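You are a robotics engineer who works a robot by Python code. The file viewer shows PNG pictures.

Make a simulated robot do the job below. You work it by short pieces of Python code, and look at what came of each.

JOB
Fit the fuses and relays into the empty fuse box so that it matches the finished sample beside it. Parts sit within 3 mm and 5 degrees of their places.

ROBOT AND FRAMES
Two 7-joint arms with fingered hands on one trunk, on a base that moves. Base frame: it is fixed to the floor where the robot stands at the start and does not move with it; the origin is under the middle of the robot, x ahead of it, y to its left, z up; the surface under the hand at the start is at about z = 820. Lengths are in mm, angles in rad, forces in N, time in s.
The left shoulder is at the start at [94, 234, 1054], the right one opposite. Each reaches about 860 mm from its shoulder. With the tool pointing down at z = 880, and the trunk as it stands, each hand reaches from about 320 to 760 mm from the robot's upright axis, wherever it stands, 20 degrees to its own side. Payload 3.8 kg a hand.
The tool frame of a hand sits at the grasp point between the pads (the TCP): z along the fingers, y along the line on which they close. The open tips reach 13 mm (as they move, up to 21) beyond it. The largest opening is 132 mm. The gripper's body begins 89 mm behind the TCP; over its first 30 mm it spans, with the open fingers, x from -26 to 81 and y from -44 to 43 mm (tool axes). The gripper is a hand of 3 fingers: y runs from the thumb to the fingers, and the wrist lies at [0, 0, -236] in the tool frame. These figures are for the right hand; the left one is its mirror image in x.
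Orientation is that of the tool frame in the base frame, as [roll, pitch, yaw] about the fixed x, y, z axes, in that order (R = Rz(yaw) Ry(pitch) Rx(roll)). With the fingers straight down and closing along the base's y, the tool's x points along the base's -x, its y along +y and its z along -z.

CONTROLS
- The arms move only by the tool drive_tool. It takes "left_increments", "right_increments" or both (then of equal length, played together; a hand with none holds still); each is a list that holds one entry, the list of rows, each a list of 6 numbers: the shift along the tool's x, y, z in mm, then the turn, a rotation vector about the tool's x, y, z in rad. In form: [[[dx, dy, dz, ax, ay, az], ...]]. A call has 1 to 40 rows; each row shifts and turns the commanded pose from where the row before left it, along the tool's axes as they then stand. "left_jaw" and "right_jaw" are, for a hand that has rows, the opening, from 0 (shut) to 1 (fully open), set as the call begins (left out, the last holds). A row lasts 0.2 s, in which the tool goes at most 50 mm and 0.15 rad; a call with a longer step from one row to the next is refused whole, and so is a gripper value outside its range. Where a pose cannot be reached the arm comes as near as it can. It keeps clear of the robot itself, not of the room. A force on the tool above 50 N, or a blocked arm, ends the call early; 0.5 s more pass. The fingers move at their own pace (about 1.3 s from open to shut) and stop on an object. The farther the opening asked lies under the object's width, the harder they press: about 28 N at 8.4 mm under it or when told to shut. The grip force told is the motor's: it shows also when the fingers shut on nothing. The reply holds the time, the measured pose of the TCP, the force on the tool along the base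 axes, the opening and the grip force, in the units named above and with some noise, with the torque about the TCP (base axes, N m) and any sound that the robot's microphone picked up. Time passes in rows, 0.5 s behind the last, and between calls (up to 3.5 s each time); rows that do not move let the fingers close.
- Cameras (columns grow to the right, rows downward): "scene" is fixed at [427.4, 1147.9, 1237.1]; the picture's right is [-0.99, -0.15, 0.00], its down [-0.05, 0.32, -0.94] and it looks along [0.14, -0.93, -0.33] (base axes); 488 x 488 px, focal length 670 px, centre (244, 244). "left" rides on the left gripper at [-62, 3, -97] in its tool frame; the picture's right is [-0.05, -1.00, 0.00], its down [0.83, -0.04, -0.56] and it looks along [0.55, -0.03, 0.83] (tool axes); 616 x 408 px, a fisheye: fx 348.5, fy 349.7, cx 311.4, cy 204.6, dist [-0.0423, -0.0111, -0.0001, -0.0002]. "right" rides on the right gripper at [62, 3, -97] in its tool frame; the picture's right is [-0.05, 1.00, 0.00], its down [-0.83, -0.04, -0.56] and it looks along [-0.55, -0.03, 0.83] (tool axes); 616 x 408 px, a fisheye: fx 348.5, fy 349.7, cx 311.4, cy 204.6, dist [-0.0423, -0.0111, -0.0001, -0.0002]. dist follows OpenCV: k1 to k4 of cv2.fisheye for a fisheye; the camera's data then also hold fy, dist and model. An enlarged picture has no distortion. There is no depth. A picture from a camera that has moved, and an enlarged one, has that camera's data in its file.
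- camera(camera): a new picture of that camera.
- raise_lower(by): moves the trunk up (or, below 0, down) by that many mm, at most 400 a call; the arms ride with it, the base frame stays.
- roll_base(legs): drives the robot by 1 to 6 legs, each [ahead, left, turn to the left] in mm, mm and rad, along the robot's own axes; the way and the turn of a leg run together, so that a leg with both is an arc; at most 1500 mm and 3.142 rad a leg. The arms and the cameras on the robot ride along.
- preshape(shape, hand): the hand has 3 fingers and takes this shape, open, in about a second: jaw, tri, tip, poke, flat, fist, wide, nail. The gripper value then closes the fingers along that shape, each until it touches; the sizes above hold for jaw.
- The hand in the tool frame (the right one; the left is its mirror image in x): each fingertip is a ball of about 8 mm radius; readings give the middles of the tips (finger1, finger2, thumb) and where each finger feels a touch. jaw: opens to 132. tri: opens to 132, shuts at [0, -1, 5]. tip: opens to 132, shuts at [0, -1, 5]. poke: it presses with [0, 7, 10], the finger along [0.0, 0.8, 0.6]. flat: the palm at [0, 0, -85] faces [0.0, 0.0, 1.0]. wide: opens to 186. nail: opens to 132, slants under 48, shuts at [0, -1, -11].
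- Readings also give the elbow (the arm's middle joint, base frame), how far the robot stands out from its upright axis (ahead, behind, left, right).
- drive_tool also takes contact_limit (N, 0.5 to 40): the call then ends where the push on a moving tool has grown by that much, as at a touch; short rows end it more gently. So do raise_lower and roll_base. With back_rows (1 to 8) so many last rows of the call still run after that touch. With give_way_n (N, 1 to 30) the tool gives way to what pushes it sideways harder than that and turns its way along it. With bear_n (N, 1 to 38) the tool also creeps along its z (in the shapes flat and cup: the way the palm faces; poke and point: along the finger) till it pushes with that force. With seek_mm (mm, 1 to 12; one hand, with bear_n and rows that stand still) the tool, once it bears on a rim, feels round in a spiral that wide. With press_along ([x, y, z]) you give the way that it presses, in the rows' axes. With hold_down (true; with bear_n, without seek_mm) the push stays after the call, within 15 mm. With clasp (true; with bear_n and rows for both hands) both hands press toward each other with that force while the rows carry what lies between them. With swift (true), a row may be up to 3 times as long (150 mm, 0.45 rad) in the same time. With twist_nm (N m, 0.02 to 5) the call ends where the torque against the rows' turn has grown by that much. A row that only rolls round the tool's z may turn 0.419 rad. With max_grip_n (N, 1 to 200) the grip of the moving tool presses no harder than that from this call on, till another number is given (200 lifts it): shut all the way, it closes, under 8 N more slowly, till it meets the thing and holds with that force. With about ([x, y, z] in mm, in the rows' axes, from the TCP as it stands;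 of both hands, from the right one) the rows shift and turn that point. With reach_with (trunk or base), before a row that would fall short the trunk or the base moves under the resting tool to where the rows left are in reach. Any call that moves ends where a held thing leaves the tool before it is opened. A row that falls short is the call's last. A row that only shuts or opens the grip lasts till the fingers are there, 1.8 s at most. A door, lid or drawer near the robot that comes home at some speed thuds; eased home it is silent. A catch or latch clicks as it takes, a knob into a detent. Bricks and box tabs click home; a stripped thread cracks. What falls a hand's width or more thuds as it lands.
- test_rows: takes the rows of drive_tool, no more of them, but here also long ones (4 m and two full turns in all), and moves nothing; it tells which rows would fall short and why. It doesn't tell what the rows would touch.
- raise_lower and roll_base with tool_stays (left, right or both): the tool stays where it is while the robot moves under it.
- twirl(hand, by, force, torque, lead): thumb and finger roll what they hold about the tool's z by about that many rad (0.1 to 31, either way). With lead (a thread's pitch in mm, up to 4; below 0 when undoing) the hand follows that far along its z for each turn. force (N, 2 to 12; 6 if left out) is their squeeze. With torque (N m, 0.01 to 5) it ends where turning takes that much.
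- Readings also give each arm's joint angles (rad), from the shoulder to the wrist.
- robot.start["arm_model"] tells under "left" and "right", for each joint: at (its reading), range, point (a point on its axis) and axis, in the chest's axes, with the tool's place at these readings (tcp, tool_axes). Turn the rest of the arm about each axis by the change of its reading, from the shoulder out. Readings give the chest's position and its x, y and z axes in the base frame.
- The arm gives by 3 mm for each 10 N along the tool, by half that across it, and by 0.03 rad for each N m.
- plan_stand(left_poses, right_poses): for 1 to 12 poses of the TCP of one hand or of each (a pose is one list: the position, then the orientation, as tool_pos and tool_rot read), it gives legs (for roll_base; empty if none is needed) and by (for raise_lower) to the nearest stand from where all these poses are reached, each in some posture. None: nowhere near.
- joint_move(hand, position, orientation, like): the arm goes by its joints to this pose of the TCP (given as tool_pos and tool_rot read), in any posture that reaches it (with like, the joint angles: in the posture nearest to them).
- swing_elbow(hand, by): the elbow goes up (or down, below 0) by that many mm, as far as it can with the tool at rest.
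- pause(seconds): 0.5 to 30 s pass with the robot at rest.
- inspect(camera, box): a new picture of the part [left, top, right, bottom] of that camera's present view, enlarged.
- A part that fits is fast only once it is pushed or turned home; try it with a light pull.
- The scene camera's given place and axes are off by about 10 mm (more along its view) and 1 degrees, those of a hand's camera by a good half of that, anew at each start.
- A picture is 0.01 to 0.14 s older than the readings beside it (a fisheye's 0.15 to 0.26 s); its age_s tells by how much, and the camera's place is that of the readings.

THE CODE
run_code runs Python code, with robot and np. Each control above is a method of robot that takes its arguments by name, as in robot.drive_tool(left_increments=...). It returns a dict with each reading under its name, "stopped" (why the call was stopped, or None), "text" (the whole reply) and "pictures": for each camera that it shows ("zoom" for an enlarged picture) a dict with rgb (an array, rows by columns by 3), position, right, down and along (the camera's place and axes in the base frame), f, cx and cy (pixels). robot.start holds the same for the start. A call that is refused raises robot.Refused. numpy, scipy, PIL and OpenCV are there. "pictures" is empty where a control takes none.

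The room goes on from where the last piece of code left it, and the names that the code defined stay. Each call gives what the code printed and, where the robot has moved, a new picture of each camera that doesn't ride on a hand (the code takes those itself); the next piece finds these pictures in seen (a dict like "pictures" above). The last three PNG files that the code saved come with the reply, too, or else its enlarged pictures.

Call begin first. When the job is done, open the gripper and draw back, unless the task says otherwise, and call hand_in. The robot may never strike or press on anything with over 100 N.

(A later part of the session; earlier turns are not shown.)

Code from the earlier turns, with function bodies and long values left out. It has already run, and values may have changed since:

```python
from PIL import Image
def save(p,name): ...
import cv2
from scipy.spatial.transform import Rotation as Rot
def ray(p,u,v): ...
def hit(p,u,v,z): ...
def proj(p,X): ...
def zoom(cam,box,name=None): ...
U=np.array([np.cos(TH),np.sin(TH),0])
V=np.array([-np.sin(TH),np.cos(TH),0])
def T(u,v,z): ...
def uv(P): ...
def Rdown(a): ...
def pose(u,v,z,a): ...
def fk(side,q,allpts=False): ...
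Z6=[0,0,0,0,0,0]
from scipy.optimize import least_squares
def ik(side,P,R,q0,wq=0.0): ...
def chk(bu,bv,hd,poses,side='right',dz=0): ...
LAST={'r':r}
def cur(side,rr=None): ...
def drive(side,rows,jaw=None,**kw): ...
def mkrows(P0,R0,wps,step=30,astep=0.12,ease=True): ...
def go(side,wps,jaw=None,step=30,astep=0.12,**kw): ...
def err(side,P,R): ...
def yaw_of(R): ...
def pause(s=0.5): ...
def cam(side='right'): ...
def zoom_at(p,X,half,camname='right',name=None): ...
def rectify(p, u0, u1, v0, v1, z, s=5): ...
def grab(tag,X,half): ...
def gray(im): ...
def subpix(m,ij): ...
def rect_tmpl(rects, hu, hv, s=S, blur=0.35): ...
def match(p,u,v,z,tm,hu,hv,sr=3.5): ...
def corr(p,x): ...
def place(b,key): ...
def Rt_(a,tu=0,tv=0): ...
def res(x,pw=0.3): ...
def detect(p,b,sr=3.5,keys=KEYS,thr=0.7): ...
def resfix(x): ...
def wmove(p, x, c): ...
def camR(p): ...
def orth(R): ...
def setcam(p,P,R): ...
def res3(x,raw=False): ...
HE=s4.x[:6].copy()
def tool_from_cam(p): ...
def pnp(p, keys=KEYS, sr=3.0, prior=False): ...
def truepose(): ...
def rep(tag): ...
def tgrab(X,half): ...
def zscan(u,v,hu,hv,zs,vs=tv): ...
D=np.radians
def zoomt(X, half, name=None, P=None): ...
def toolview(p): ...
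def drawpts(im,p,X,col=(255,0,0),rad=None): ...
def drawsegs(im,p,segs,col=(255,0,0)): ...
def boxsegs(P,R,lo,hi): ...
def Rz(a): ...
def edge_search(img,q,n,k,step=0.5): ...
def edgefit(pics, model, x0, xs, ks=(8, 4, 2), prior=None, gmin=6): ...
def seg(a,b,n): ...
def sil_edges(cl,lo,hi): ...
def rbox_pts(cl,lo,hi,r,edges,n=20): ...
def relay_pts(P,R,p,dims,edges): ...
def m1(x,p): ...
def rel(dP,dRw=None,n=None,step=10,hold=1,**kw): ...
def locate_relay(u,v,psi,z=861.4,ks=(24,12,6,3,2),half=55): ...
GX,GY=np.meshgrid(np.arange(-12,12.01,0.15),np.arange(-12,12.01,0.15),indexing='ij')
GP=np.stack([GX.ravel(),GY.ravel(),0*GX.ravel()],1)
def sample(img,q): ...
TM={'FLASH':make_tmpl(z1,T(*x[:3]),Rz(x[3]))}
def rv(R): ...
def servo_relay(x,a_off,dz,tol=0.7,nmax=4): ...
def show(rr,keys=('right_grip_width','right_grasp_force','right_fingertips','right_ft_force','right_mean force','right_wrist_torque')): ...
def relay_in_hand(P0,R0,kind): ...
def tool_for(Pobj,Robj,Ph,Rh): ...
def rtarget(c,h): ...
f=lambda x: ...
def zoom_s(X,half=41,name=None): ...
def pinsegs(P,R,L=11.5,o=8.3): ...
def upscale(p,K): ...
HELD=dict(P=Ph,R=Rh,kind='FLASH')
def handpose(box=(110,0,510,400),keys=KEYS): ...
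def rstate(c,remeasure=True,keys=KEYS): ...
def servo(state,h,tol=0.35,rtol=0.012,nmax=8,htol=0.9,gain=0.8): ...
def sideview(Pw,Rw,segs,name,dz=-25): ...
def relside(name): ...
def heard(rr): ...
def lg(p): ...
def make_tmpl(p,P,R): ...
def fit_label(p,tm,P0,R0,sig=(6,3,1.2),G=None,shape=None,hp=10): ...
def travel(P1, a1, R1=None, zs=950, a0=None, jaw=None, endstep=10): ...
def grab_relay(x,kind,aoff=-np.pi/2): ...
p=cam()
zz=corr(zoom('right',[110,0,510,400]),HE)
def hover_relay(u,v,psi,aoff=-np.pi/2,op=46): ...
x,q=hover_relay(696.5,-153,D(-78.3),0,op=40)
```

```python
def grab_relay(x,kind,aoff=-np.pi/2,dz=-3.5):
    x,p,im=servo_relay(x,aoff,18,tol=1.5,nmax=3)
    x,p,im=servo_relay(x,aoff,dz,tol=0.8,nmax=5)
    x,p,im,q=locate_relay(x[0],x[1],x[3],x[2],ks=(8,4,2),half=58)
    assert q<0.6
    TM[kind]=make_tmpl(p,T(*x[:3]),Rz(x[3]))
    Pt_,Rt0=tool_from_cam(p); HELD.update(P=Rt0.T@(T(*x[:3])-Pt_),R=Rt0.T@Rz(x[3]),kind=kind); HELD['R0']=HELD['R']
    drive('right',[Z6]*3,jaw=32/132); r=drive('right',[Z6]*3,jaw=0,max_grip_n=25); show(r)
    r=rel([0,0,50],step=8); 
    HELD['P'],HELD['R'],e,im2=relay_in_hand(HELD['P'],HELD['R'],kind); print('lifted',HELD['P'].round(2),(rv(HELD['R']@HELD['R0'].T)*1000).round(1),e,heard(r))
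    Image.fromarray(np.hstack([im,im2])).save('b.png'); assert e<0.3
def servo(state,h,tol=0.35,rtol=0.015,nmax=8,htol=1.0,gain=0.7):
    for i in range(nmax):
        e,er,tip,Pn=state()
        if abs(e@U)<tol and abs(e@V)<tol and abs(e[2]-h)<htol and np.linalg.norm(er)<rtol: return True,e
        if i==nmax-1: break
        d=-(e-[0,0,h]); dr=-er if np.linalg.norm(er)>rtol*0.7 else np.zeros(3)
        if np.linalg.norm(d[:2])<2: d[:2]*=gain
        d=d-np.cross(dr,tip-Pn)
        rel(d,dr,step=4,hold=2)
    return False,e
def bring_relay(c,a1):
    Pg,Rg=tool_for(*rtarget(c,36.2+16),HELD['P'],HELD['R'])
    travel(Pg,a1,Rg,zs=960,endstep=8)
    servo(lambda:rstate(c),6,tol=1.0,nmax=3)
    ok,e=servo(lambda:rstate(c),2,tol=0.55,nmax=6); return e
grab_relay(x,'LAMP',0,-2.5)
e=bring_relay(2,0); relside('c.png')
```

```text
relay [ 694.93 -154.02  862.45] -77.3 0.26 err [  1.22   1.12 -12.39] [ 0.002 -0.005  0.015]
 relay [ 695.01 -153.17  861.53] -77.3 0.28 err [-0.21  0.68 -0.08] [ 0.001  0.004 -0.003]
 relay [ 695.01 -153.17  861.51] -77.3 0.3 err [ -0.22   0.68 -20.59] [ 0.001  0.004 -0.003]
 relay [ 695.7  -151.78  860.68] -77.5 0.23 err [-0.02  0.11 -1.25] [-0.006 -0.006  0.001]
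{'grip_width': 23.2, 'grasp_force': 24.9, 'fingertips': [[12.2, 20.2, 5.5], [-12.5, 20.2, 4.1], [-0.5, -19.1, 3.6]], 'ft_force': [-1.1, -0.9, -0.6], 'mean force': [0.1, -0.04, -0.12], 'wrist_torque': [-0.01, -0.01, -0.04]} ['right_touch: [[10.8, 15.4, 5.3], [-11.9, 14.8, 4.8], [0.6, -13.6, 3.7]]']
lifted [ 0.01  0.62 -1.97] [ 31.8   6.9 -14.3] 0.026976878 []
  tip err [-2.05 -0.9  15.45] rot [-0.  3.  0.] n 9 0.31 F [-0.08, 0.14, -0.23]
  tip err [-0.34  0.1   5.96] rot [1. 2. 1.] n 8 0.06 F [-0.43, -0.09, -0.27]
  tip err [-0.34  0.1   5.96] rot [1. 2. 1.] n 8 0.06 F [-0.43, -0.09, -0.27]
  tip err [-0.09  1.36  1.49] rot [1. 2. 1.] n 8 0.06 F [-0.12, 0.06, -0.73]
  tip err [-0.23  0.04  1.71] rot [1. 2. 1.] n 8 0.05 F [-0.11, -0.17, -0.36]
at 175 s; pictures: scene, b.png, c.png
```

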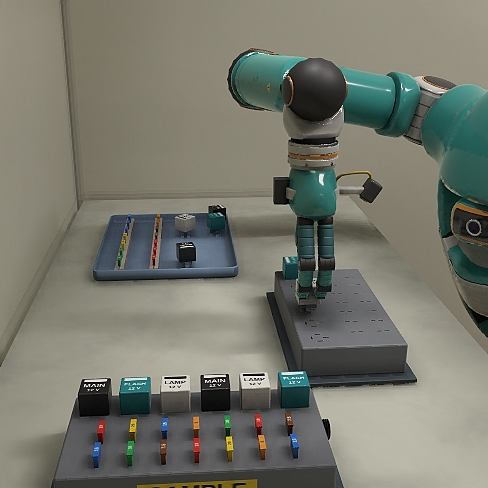

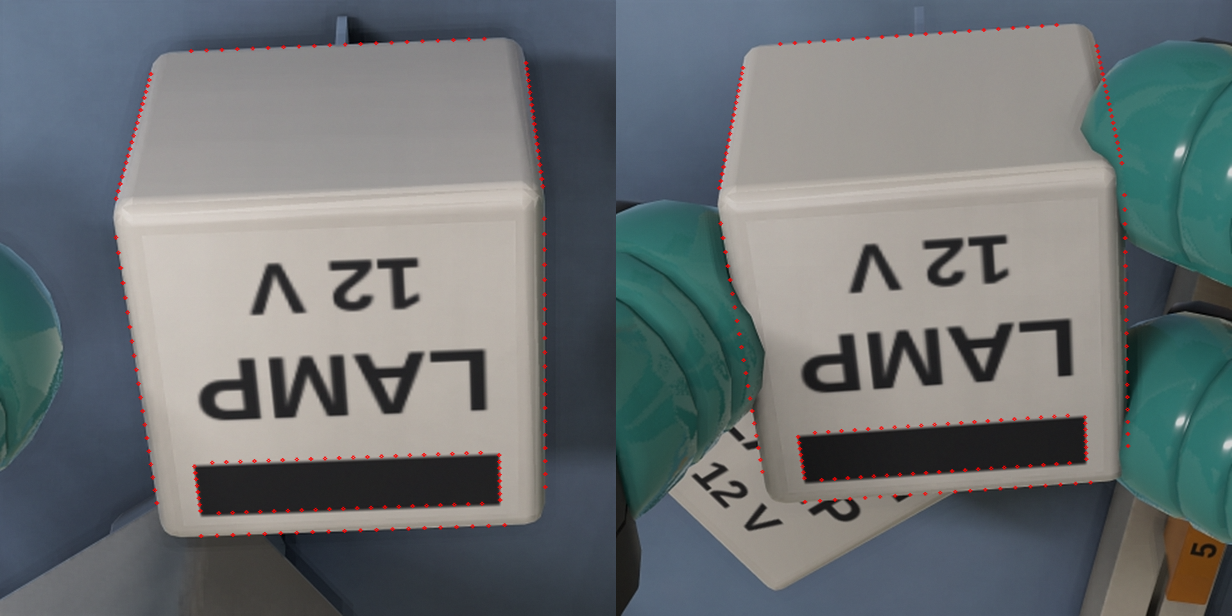

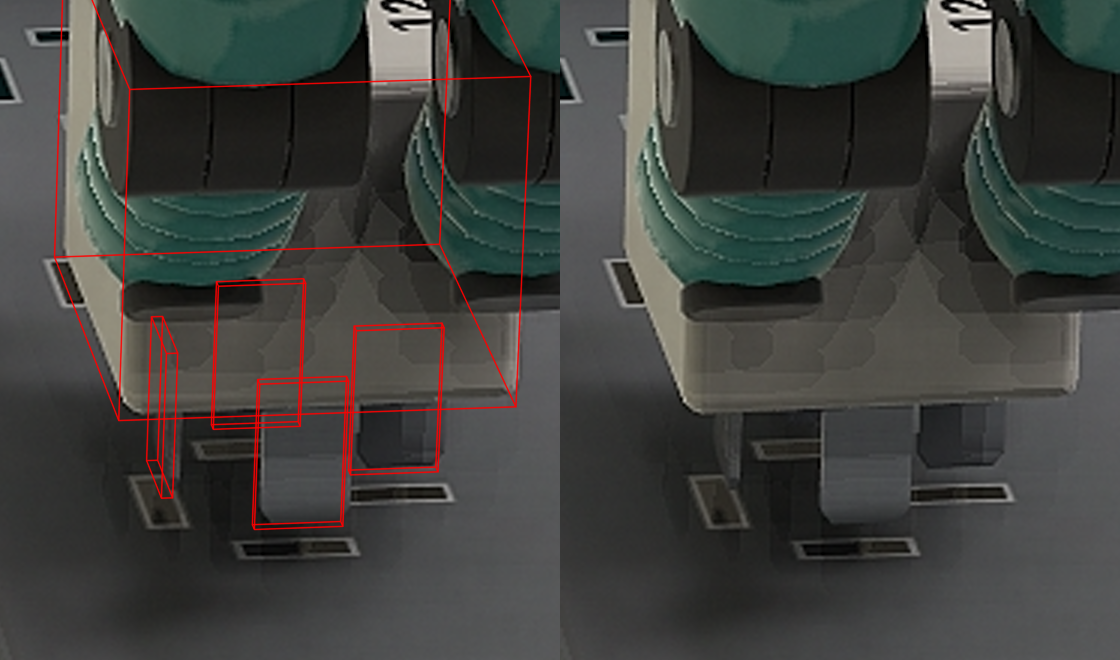

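```python
def Fz(): 
    rr=LAST['r']; return np.array(rr.get('right_mean force') or rr['right_ft_force'])
def insert(state,e,full=11.2,arm=28,fmax=26,step=2.5,entry=3.5):
    r=rel(-e*[0.5,0.5,0]+[0,0,-(e[2]+entry)],step=1,hold=0,contact_limit=4); pause(0.5)
    e,er,tip,Pn=state(); snap=False
    if e[2]>-1.0 and Fz()[2]>2.5:
        print('not in the slots'); return False
    for i in range(12):
        lean=np.cross(er,[0,0,arm]); lean[2]=0
        r=rel(-0.8*lean+[0,0,-step],step=0.9,hold=2,contact_limit=15); h=heard(r)
        if h: print(h); snap=snap or any('snap' in s or 'click' in s for s in h)
        e,er,tip,Pn=state()
        if e[2]>-1.0 and Fz()[2]>5: print('not in the slots'); return False
        if (snap and e[2]<-(full-0.35) and np.linalg.norm(er)<0.025) or Fz()[2]>fmax: break
    return snap
def release(state,op,up=40):
    rel([0,0,min(6,0.4*Fz()[2])],step=2,hold=2)
    r=drive('right',[Z6]*3,jaw=op/132); print(heard(r)); state()
    r=rel([0,0,up],step=8); print(heard(r))
ok=insert(lambda:rstate(2),e); print(ok)
if ok: release(lambda:rstate(2),42)
zoom('scene',[262,240,392,370],'b.png');
```

```text
tip err [ 0.24  0.17 -2.81] rot [ 33. -16.  -2.] n 8 0.06 F [-0.35, 0.69, 1.88]
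  tip err [ 0.26  0.17 -3.65] rot [34.  4. -1.] n 8 0.07 F [-0.61, -0.05, 4.46]
  tip err [ 0.25  0.19 -5.49] rot [25. -4. -2.] n 8 0.06 F [-0.07, -1.47, 7.46]
  tip err [ 0.25  0.21 -6.1 ] rot [13.  5. -2.] n 8 0.06 F [0.11, -3.45, 9.07]
  tip err [ 0.24  0.21 -6.74] rot [ 14. -12.  -2.] n 7 0.04 F [0.28, -3.56, 12.39]
  tip err [ 0.25  0.21 -7.37] rot [  9. -14.  -3.] n 7 0.05 F [0.63, -4.06, 14.69]
['heard: snap']
  tip err [  0.19   0.21 -10.7 ] rot [ 7.  8. -1.] n 7 0.06 F [-0.21, -5.13, 11.37]
  tip err [  0.26   0.2  -11.52] rot [ 4. -8. -2.] n 7 0.06 F [1.58, -4.12, 16.1]
True
[]
  tip err [  0.24   0.17 -11.57] rot [ 4. -7. -2.] n 6 0.06 F [0.0, 0.2, 0.27]
[]
at 191 s; pictures: scene, b.png
```

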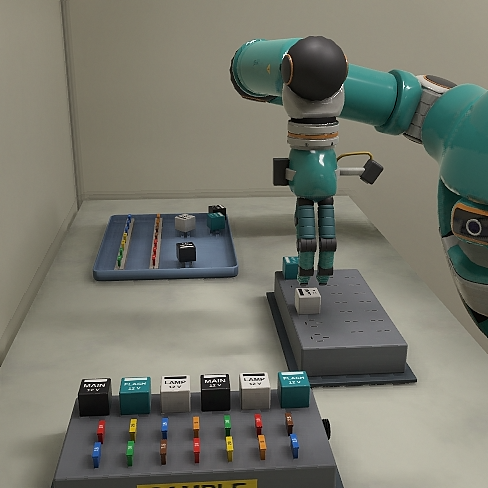

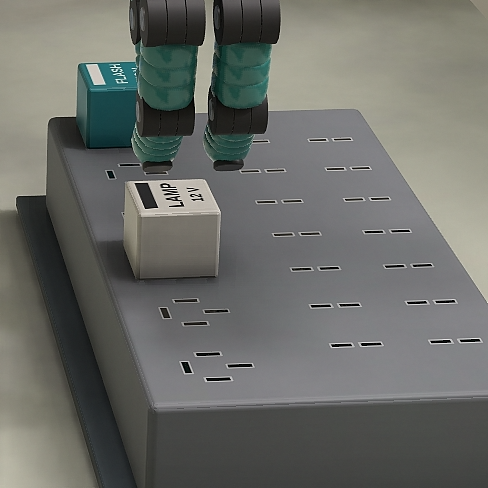

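```python
x,q=hover_relay(688,-201.5,D(45))
```

```text
[ 6.8770e+02 -2.0165e+02  8.6104e+02  8.0000e-01] 45.71411954094646 0.1242933915013457 [1.937, 1.644, -1.314, 1.787, 1.791, -1.557, 0.012]
at 196 s; pictures: scene, a.png
```

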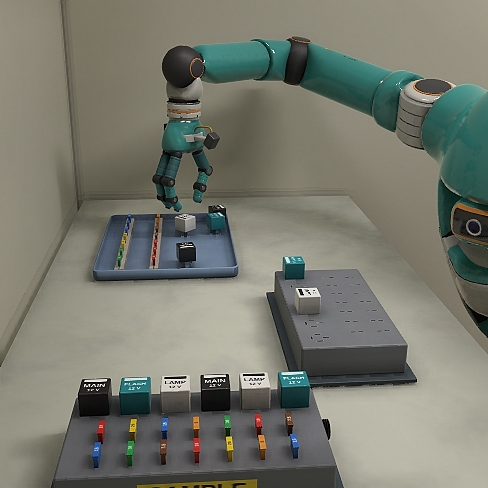

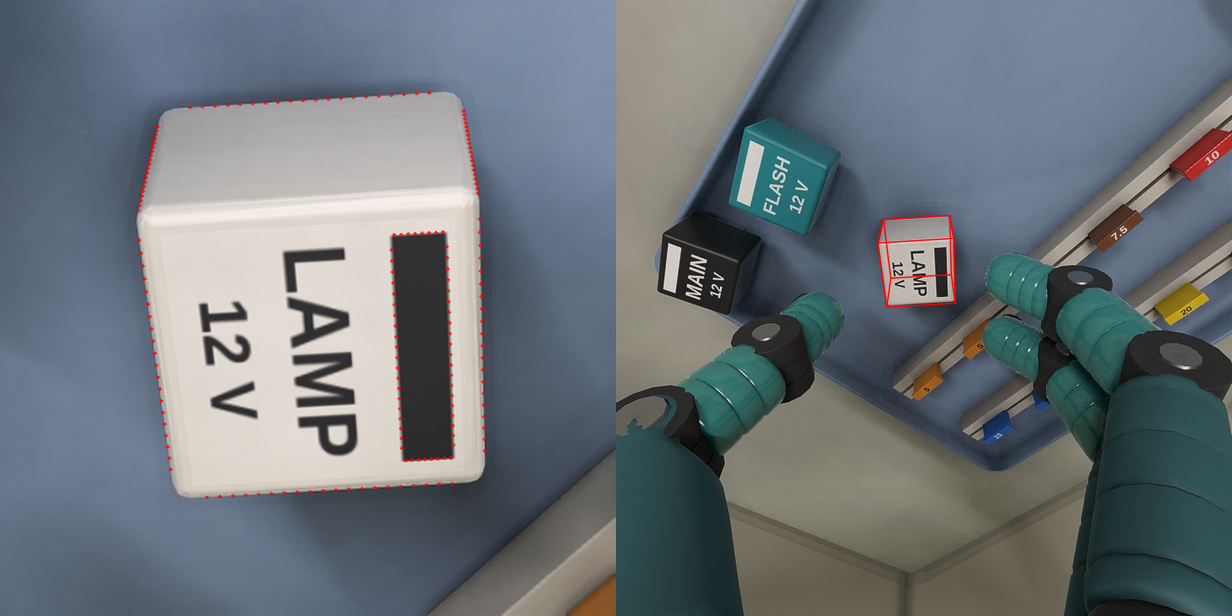

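```python
grab_relay(x,'LAMP')
e=bring_relay(4,-np.pi/2); relside('c.png')
if np.linalg.norm(e[:2])<1.0:
    ok=insert(lambda:rstate(4),e); print(ok)
    if ok: release(lambda:rstate(4),42)
zoom('scene',[262,240,392,370],'a.png');
```

```text
relay [ 687.71 -201.64  861.1 ] 45.7 0.14 err [  0.86   1.32 -14.27] [-0.004  0.007  0.015]
 relay [ 686.63 -200.97  859.69] 45.8 0.2 err [-0.18  0.37 -0.27] [ 0.007 -0.001 -0.002]
 relay [ 686.63 -200.95  859.76] 45.8 0.21 err [ -0.18   0.4  -21.7 ] [ 0.007 -0.001 -0.002]
 relay [ 686.88 -200.57  861.48] 45.8 0.26 err [ 0.2   0.77 -0.73] [-0.002 -0.003  0.   ]
{'grip_width': 24.7, 'grasp_force': 25.4, 'fingertips': [[11.5, 20.1, 5.0], [-12.0, 20.0, 5.2], [0.1, -19.5, 3.2]], 'ft_force': [-0.1, -0.4, -0.9], 'mean force': [0.01, 0.09, 0.28], 'wrist_torque': [-0.01, 0.03, -0.02]} ['right_touch: [[11.1, 14.7, 5.3], [-11.6, 15.1, 5.1], [-0.3, -13.1, 2.8]]']
lifted [ 0.2   0.61 -2.88] [39.2 13.4 -4.7] 0.01606865 []
  tip err [ 2.39  0.04 17.03] rot [ -7. -28.  -5.] n 8 0.04 F [-0.07, 0.57, -0.38]
  tip err [ 0.55 -1.05  5.81] rot [-10. -11.  -7.] n 8 0.11 F [0.28, 0.07, -0.24]
  tip err [-0.06  0.33  6.47] rot [-1.  6.  3.] n 8 0.05 F [0.36, 0.14, 0.0]
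  tip err [-0.06  0.33  6.47] rot [-1.  6.  3.] n 8 0.05 F [0.36, 0.14, 0.0]
  tip err [-0.01  0.56  1.77] rot [2. 7. 3.] n 8 0.13 F [0.44, 0.09, -0.34]
  tip err [-0.05  0.47  1.76] rot [2. 7. 3.] n 8 0.12 F [-0.16, 0.49, -0.48]
  tip err [ 0.06 -0.13 -2.35] rot [ 4. -4.  3.] n 7 0.04 F [1.27, 0.23, 1.33]
  tip err [ 0.05 -0.12 -3.87] rot [-2.  1.  4.] n 7 0.04 F [1.02, 0.11, 3.74]
  tip err [ 0.07 -0.12 -5.07] rot [ -9. -10.   3.] n 7 0.05 F [2.11, -0.33, 5.02]
  tip err [ 0.07 -0.12 -5.8 ] rot [-2. -7.  5.] n 7 0.04 F [1.31, -0.34, 8.36]
  tip err [ 0.08 -0.11 -6.69] rot [-10. -11.   4.] n 7 0.05 F [1.15, -0.55, 12.42]
  tip err [ 0.07 -0.12 -7.4 ] rot [  3. -19.   4.] n 7 0.04 F [1.77, 0.15, 15.08]
['heard: snap']
  tip err [  0.06  -0.13 -10.51] rot [ 0. -1.  4.] n 7 0.05 F [1.04, 0.14, 12.02]
  tip err [  0.07  -0.11 -11.53] rot [-0.  3.  5.] n 7 0.05 F [0.1, 0.02, 11.87]
True
[]
  tip err [  0.08  -0.1  -11.53] rot [-1.  3.  5.] n 6 0.05 F [0.18, -0.05, 0.48]
[]
at 227 s; pictures: scene, b.png, c.png, a.png
```

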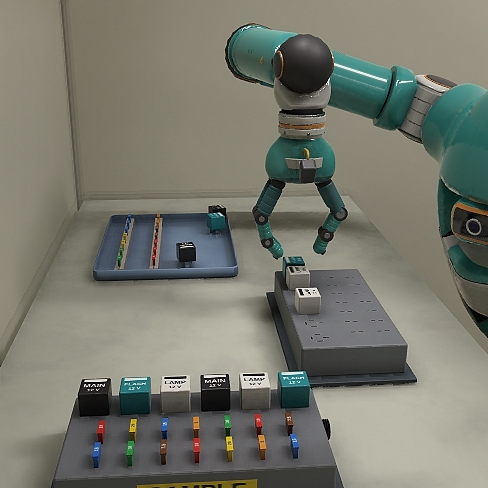

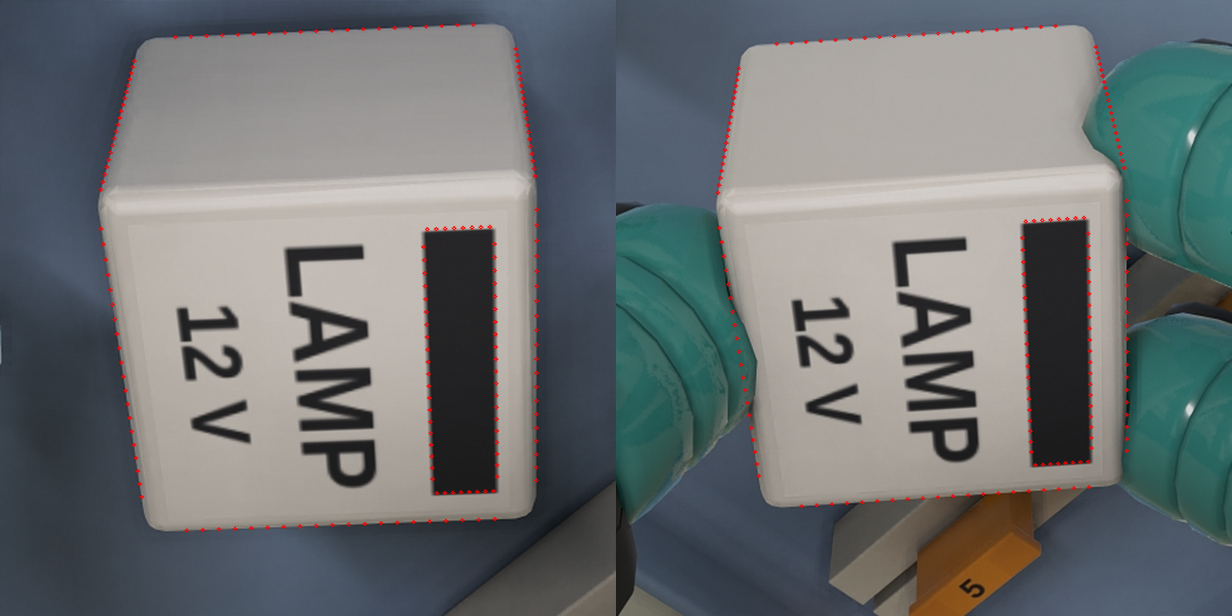

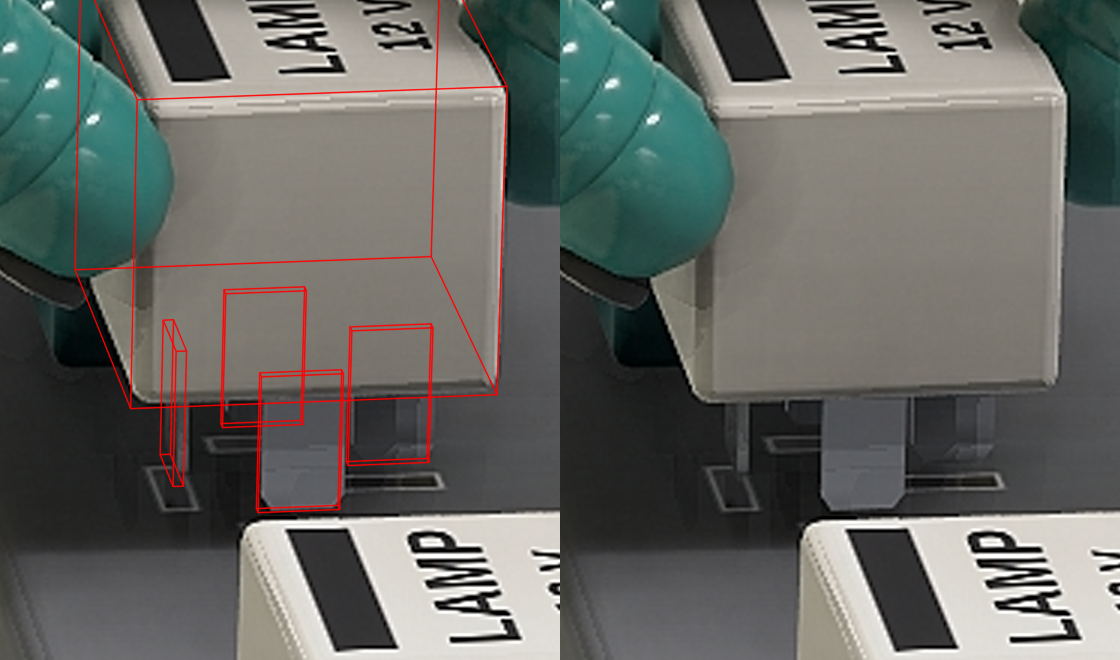

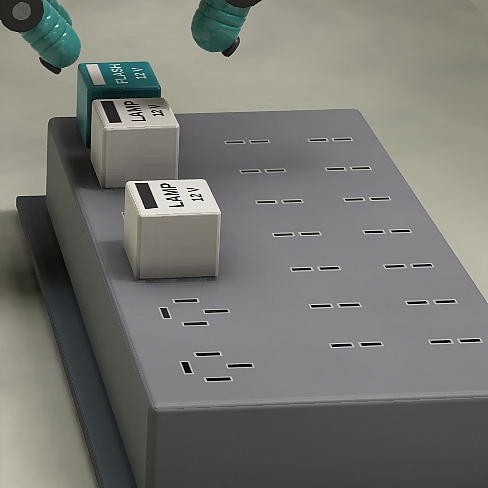

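```python
def do_relay(u,v,psi,kind,c,aoff=-np.pi/2):
    x,q=hover_relay(u,v,psi,aoff)
    assert q<0.45 and np.hypot(x[0]-u,x[1]-v)<5 and abs(x[2]-861.4)<2.5 and abs(x[3]-psi)<0.1
    grab_relay(x,kind,aoff)
    e=bring_relay(c,aoff)
    assert np.linalg.norm(e[:2])<1.1
    ok=insert(lambda:rstate(c),e); print(ok)
    if ok: release(lambda:rstate(c),42)
    zoom('scene',[262,240,392,370],'c.png')
do_relay(687.3,-44.5,D(100.8),'MAIN',3)
```

```text
[687.05 -44.76 859.5    1.76] 100.96774127224994 0.32109417006183605 [1.953, 1.244, -1.196, 1.744, 1.719, -1.653, -0.6]
 relay [686.97 -44.72 859.78] 101.0 0.32 err [  0.87  -0.2  -15.82] [-0.     0.001  0.004]
 relay [687.19 -43.2  859.81] 100.9 0.4 err [-0.16 -0.55  0.49] [-0.002  0.     0.003]
 relay [687.14 -43.18 859.96] 100.9 0.33 err [ -0.22  -0.53 -20.86] [-0.002  0.     0.003]
 relay [687.1  -44.59 860.33] 100.8 0.34 err [-0.65 -0.18  0.62] [-0.001  0.001 -0.008]
{'grip_width': 23.4, 'grasp_force': 25.0, 'fingertips': [[11.7, 19.9, 4.8], [-12.2, 20.9, 5.6], [0.3, -19.0, 4.0]], 'ft_force': [0.0, 0.9, 1.1], 'mean force': [0.17, 0.17, 0.42], 'wrist_torque': [0.0, 0.02, -0.01]} ['right_touch: [[12.3, 14.7, 5.2], [-10.7, 15.1, 4.9], [-0.2, -13.4, 3.9]]']
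lifted [ 0.41  0.83 -4.58] [27.9 -4.5  0.6] 0.01944287 []
  tip err [-2.25 -2.26 18.  ] rot [ 0. -7.  1.] n 7 0.03 F [0.02, -0.04, -0.26]
  tip err [0.18 0.54 5.88] rot [ 1. -5.  1.] n 7 0.03 F [0.17, 0.05, -0.5]
  tip err [0.18 0.54 5.88] rot [ 1. -5.  1.] n 7 0.03 F [0.17, 0.05, -0.5]
  tip err [0.31 0.41 0.85] rot [ 2. -5.  1.] n 7 0.1 F [0.29, 0.04, -0.71]
  tip err [ 1.16 -0.65  1.86] rot [ 2. -6.  1.] n 7 0.12 F [-0.16, 0.12, -0.49]
  tip err [0.16 0.5  1.7 ] rot [ 2. -5.  0.] n 7 0.08 F [0.18, -0.18, -0.65]
  tip err [ 0.18 -0.48 -3.08] rot [-18. -17.  -2.] n 5 0.03 F [0.19, -0.74, 1.06]
  tip err [ 0.16 -0.48 -3.87] rot [-18. -20.  -2.] n 6 0.04 F [0.28, -0.75, 3.07]
  tip err [ 0.18 -0.46 -5.08] rot [-26. -14.  -2.] n 6 0.03 F [-0.59, -0.94, 5.29]
  tip err [ 0.2  -0.52 -6.26] rot [-24. -12.  -2.] n 6 0.03 F [-1.63, -1.59, 7.93]
  tip err [ 0.18 -0.49 -6.79] rot [ -2. -16.  -0.] n 6 0.04 F [-1.61, 0.03, 9.59]
  tip err [ 0.18 -0.49 -7.65] rot [  6. -15.   3.] n 6 0.05 F [-2.35, -0.51, 13.75]
['heard: snap']
  tip err [  0.24  -0.5  -11.48] rot [  3. -11.   3.] n 6 0.04 F [-2.29, -1.15, 11.94]
True
[]
  tip err [  0.25  -0.45 -11.85] rot [  4. -14.   3.] n 6 0.04 F [-0.64, -0.01, 0.89]
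[]
at 262 s; pictures: scene, a.png, b.png, c.png
```

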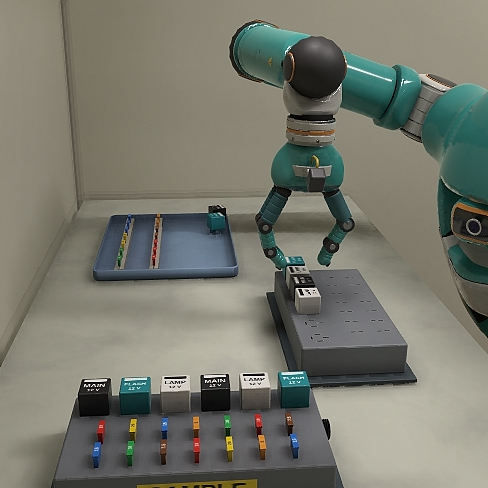

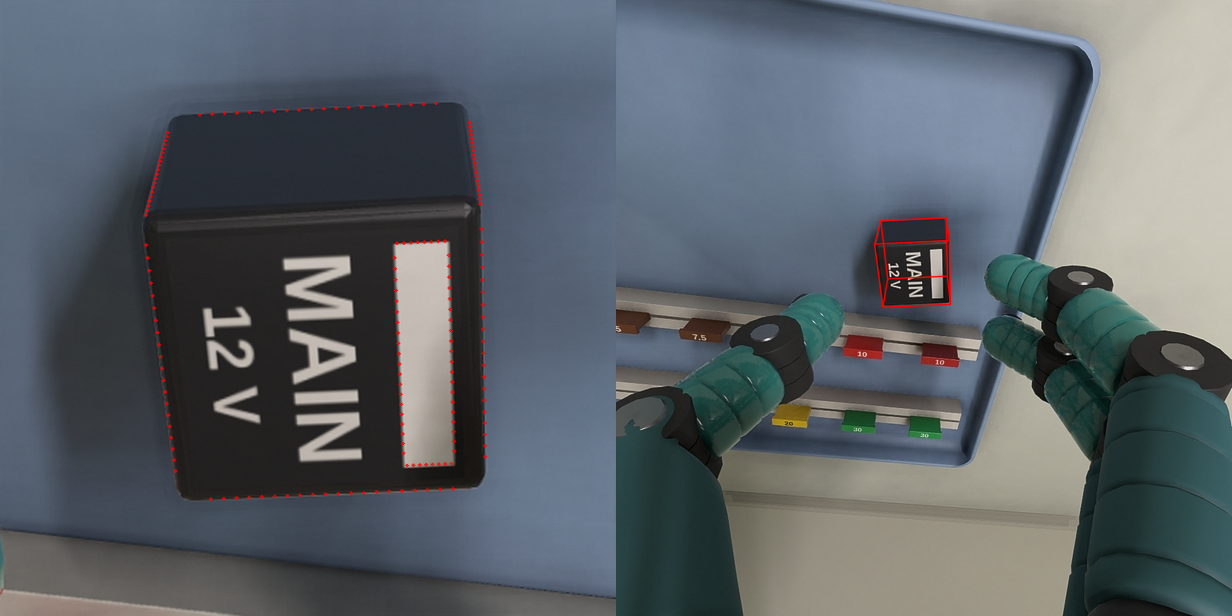

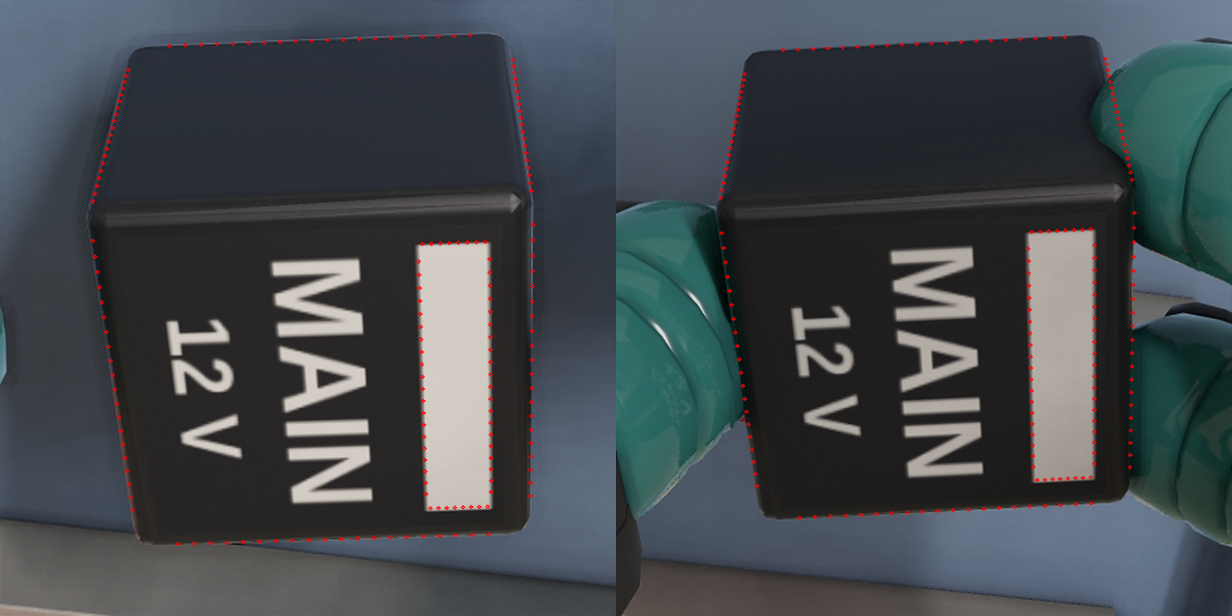

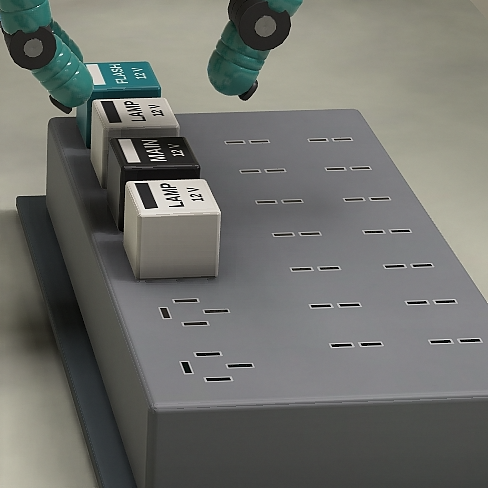

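```python
do_relay(630.3,-208.5,D(-165),'FLASH',1,np.pi/2)
```

```text
[ 631.09 -208.17  859.86   -2.86] -164.0498563450857 0.16402402189728083 [1.894, 1.794, -1.274, 2.016, 1.829, -1.534, 0.616]
 relay [ 631.13 -208.1   860.13] -164.0 0.17 err [  3.19   1.97 -15.38] [-0.    -0.005  0.022]
 relay [ 630.89 -209.48  860.77] -164.0 0.19 err [-0.6  -0.19  0.43] [ 0.003 -0.    -0.004]
 relay [ 630.9  -209.44  860.89] -164.0 0.17 err [ -0.58  -0.15 -20.95] [ 0.003 -0.    -0.003]
 relay [ 629.58 -209.46  860.18] -164.2 0.32 err [ 0.75 -2.61  0.43] [ 0.004  0.    -0.005]
 relay [ 630.31 -208.21  861.16] -163.7 0.29 err [0.38 1.34 0.3 ] [-0.003  0.002  0.006]
 relay [ 630.91 -208.92  860.74] -164.3 0.35 err [ 0.04 -0.05 -0.29] [-0.003  0.005 -0.003]
{'grip_width': 24.6, 'grasp_force': 25.0, 'fingertips': [[11.8, 18.2, 5.6], [-11.7, 19.4, 4.8], [0.2, -20.0, 3.3]], 'ft_force': [0.4, 0.0, 0.0], 'mean force': [0.13, -0.11, 0.22], 'wrist_torque': [-0.02, 0.0, 0.01]} ['right_touch: [[11.0, 14.4, 4.8], [-11.9, 14.5, 4.6], [0.3, -14.0, 3.0]]']
lifted [-0.31 -0.01 -3.69] [ 21.8   3.9 -18.5] 0.041761212 []
  tip err [-3.9   1.47 15.72] rot [2. 1. 3.] n 4 0.04 F [0.11, -0.36, -0.18]
  tip err [-0.5  -0.24  4.94] rot [ 7. 33. -1.] n 2 0.03 F [0.09, -0.3, -0.46]
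  tip err [-0.15  0.64  5.52] rot [ 4. -3. -1.] n 2 0.03 F [-0.35, 0.12, -0.6]
  tip err [-0.16  0.64  5.53] rot [ 4. -3. -1.] n 2 0.03 F [-0.35, 0.12, -0.6]
  tip err [-0.   -0.9   2.01] rot [ 4. -5. -0.] n 2 0.04 F [0.22, -0.29, -0.43]
  tip err [0.16 0.13 2.46] rot [ 2. -4. -1.] n 2 0.02 F [0.33, 0.23, -0.15]
  tip err [ 0.08  0.41 -2.68] rot [ 1. 26. -0.] n 2 0.02 F [-1.84, -0.95, 1.48]
  tip err [ 0.04  0.38 -4.13] rot [ 4.  4. -2.] n 2 0.04 F [0.43, -0.31, 4.1]
  tip err [ 0.09  0.41 -5.27] rot [17.  8. -1.] n 2 0.01 F [0.3, 0.16, 5.32]
  tip err [ 0.06  0.4  -5.99] rot [ 5. -1. -2.] n 2 0.02 F [1.16, 0.44, 7.78]
  tip err [ 0.04  0.41 -6.94] rot [-3. -2. -2.] n 2 0.02 F [1.41, -0.37, 11.25]
  tip err [ 0.05  0.42 -7.7 ] rot [-8. -4. -1.] n 2 0.01 F [1.6, -0.7, 14.81]
['heard: snap']
  tip err [  0.1    0.49 -11.26] rot [ 15. -17.  -2.] n 2 0.02 F [1.65, 0.01, 11.73]
True
[]
  tip err [  0.16   0.46 -11.53] rot [ 21. -14.  -3.] n 2 0.05 F [-0.11, -0.26, 0.38]
[]
at 300 s; pictures: scene, a.png, b.png, c.png
```

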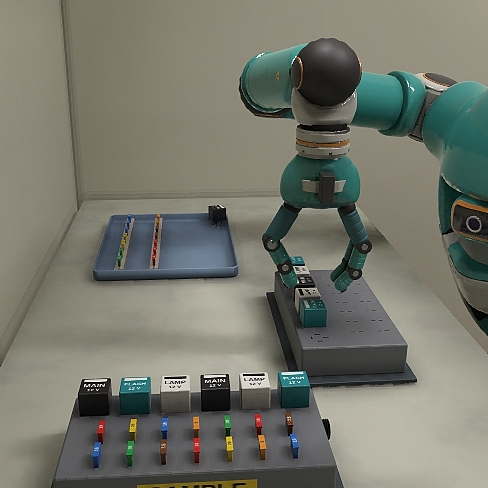

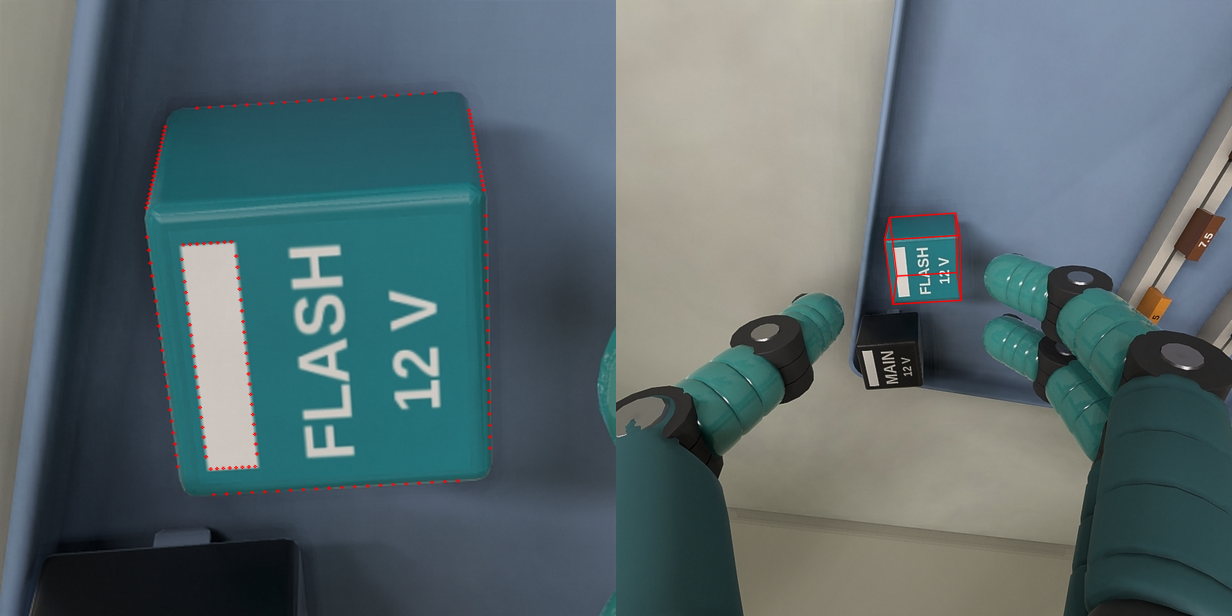

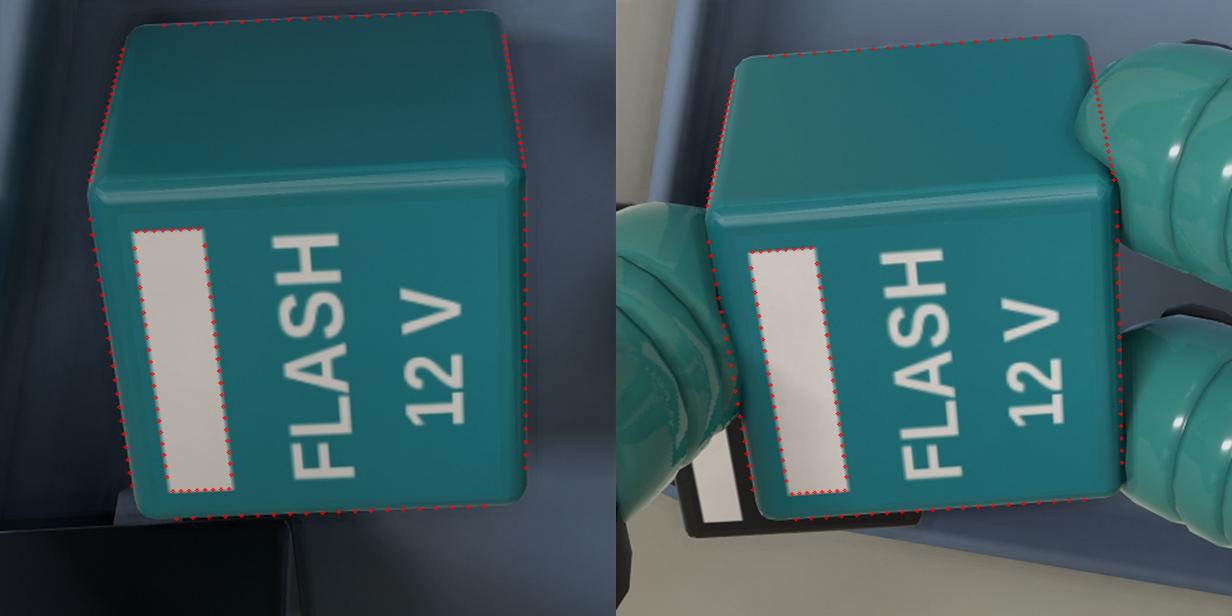

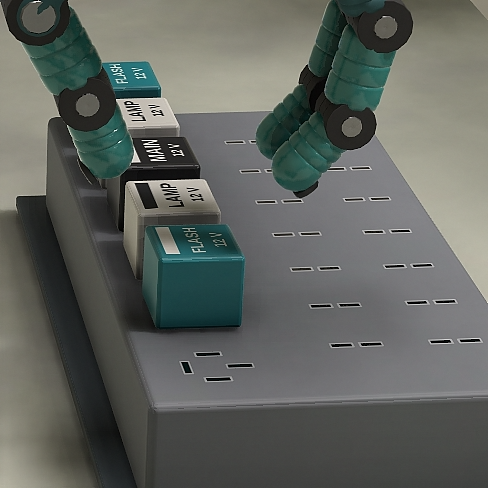

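```python
do_relay(625.3,-260,D(196),'MAIN',0,-np.pi/2)
```

```text
[ 625.14 -259.15  861.43    3.43] 196.7398246291262 0.23875456909318776 [1.614, 1.895, -1.056, 1.967, 1.847, -1.508, -2.702]
 relay [ 625.15 -259.09  861.29] 196.8 0.25 err [ -1.49  -0.18 -13.19] [-0.004 -0.007  0.019]
 relay [ 625.35 -259.1   861.58] 196.8 0.28 err [0.34 0.49 0.53] [ 0.002  0.    -0.003]
 relay [ 625.35 -259.09  861.57] 196.8 0.27 err [  0.34   0.5  -20.98] [ 0.002  0.    -0.003]
 relay [ 626.21 -259.74  860.67] 196.9 0.37 err [ 1.01 -0.25 -0.59] [ 0.001  0.001 -0.002]
 relay [ 626.94 -259.23  860.75] 196.9 0.21 err [ 2.8   0.95 -0.21] [ 0.002 -0.    -0.001]
 relay [ 626.05 -259.59  861.76] 197.0 0.29 err [-3.18 -1.08  0.84] [ 0.001  0.001 -0.   ]
 relay [ 624.66 -259.65  861.13] 196.8 0.32 err [ 1.16 -0.84 -0.72] [-0.     0.    -0.002]
{'grip_width': 24.5, 'grasp_force': 24.3, 'fingertips': [[12.2, 19.7, 4.9], [-11.7, 20.2, 5.5], [0.2, -19.2, 2.2]], 'ft_force': [0.4, -0.2, -0.5], 'mean force': [0.26, 0.13, -0.2], 'wrist_torque': [-0.01, -0.04, 0.0]} ['right_touch: [[11.9, 14.9, 5.2], [-10.7, 14.1, 5.4], [0.0, -13.5, 3.6]]']
lifted [-0.21  0.6  -5.16] [23.  -5.  20.1] 0.02725159 []
  tip err [-3.48 -2.43 16.79] rot [7. 1. 7.] n 9 0.04 F [-0.03, -0.2, -0.48]
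  tip err [0.54 0.86 6.54] rot [7. 1. 7.] n 9 0.04 F [0.04, 0.47, -0.17]
  tip err [0.54 0.86 6.55] rot [7. 1. 6.] n 9 0.04 F [0.04, 0.47, -0.17]
  tip err [-0.69 -0.02  1.75] rot [ 7. -0.  6.] n 8 0.03 F [0.25, 0.39, -0.05]
  tip err [-0.23  0.34  2.14] rot [ 14. -11.   7.] n 8 0.04 F [0.08, -0.23, -0.21]
  tip err [ 0.15 -0.16  1.96] rot [-1. -8. -1.] n 9 0.04 F [-0.01, 0.2, -0.34]
  tip err [ 0.24 -0.26 -2.65] rot [-8.  1. -1.] n 8 0.03 F [-1.37, -1.19, 0.87]
  tip err [ 0.12 -0.31 -3.91] rot [-6. -2. -2.] n 9 0.05 F [-1.78, -0.7, 3.58]
  tip err [ 0.19 -0.3  -4.88] rot [16. -5. -1.] n 9 0.06 F [-1.23, 0.02, 5.41]
  tip err [ 0.09 -0.36 -6.53] rot [-7. -8. -1.] n 9 0.06 F [-0.85, -1.32, 9.93]
  tip err [ 0.24 -0.26 -6.77] rot [-7. 12. -2.] n 9 0.05 F [-2.01, -0.88, 11.19]
  tip err [ 0.06 -0.36 -7.5 ] rot [10.  6. -1.] n 9 0.05 F [-0.83, 0.24, 13.51]
['heard: snap']
  tip err [  0.21  -0.29 -10.47] rot [-5.  5. -4.] n 9 0.04 F [-0.41, -0.28, 12.12]
  tip err [  0.17  -0.28 -11.8 ] rot [ 0.  5. -4.] n 9 0.03 F [-1.22, -0.98, 13.27]
True
[]
  tip err [  0.17  -0.29 -11.81] rot [ 1.  4. -3.] n 10 0.04 F [-0.1, -0.09, 0.35]
[]
at 342 s; pictures: scene, a.png, b.png, c.png
```

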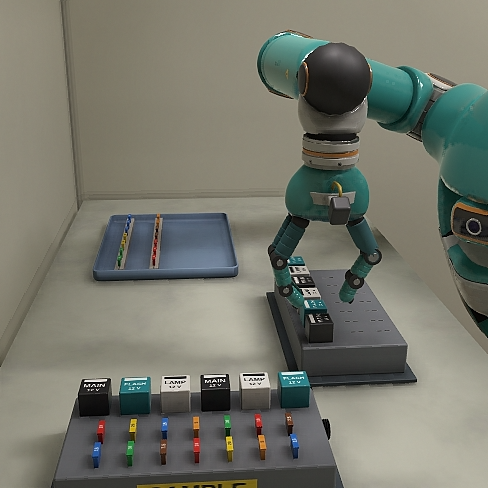

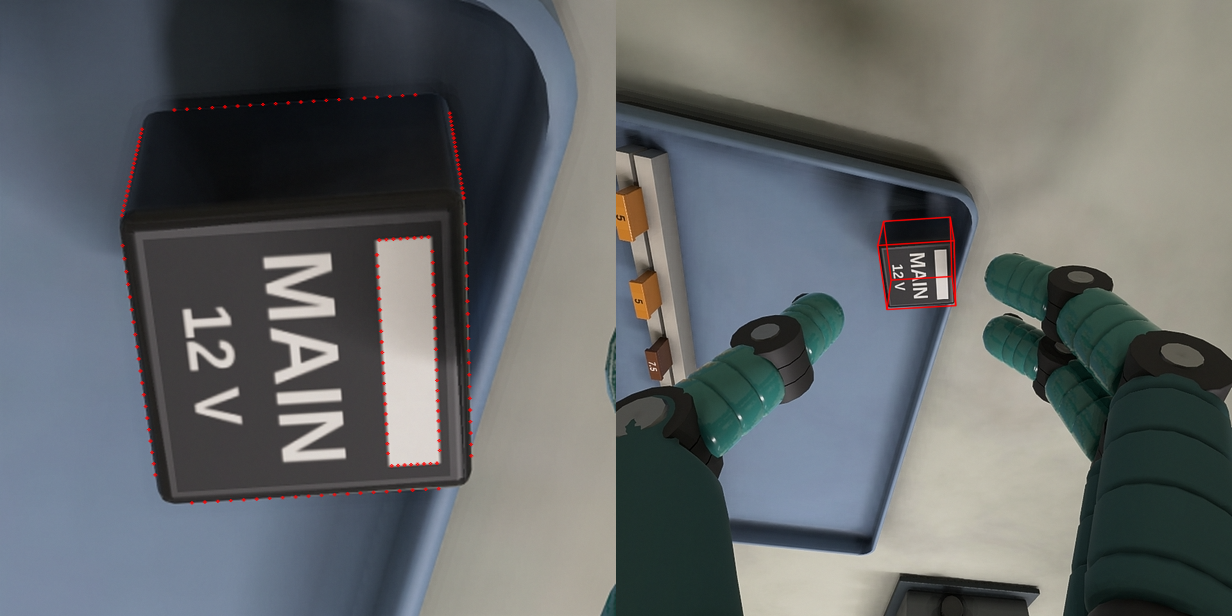

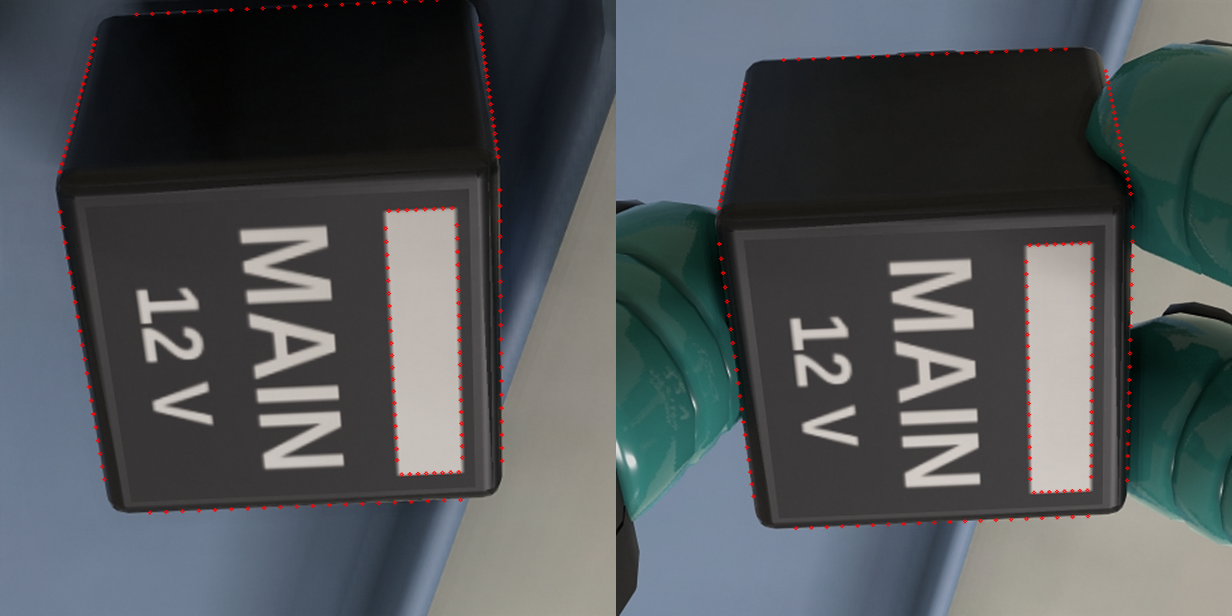

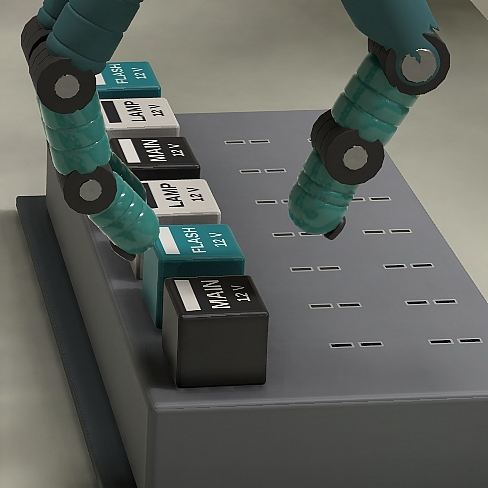

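```python
travel(T(750,-62,885),0,jaw=60/132)
f1=zoomt(T(739,-62,840),52); f1b=zoomt(T(795,-62,840),52)
travel(T(715,-62,880),0,zs=880)
f2=zoomt(T(739,-62,840),52)
travel(T(739,-62,880),np.pi/2,zs=880,jaw=14/132)
f3=zoomt(T(739,-62,840),52); f4=zoomt(T(739,-62,870),130)
Image.fromarray(np.vstack([np.hstack([f1['rgb'],f2['rgb']]),np.hstack([f3['rgb'],f4['rgb']])])).save('a.png')
P,R=tool_from_cam(f3); print(uv(P),LAST['r']['right_fingertips'],LAST['r']['right_joint angles'])
zp=upscale(zoom_s(P+[0,0,0],41),3); im=zp['rgb'].copy()
for yy in range(-40,41,10): drawsegs(im,zp,[(P+R@[0,yy,-30],P+R@[0,yy,20])],(255,255,0))
for zz_ in range(-30,21,10): drawsegs(im,zp,[(P+R@[0,-40,zz_],P+R@[0,40,zz_])],(255,255,0))
Image.fromarray(im[200:1300,200:1300]).save('b.png')
```

```text
[737.42955077 -62.33715662 881.95629339] [[11.6, 15.3, 5.0], [-11.8, 14.6, 5.1], [0.2, -16.1, 4.3]] [1.967, 1.204, -1.25, 1.529, 1.689, -1.635, -2.159]
at 354 s; pictures: scene, a.png, b.png
```

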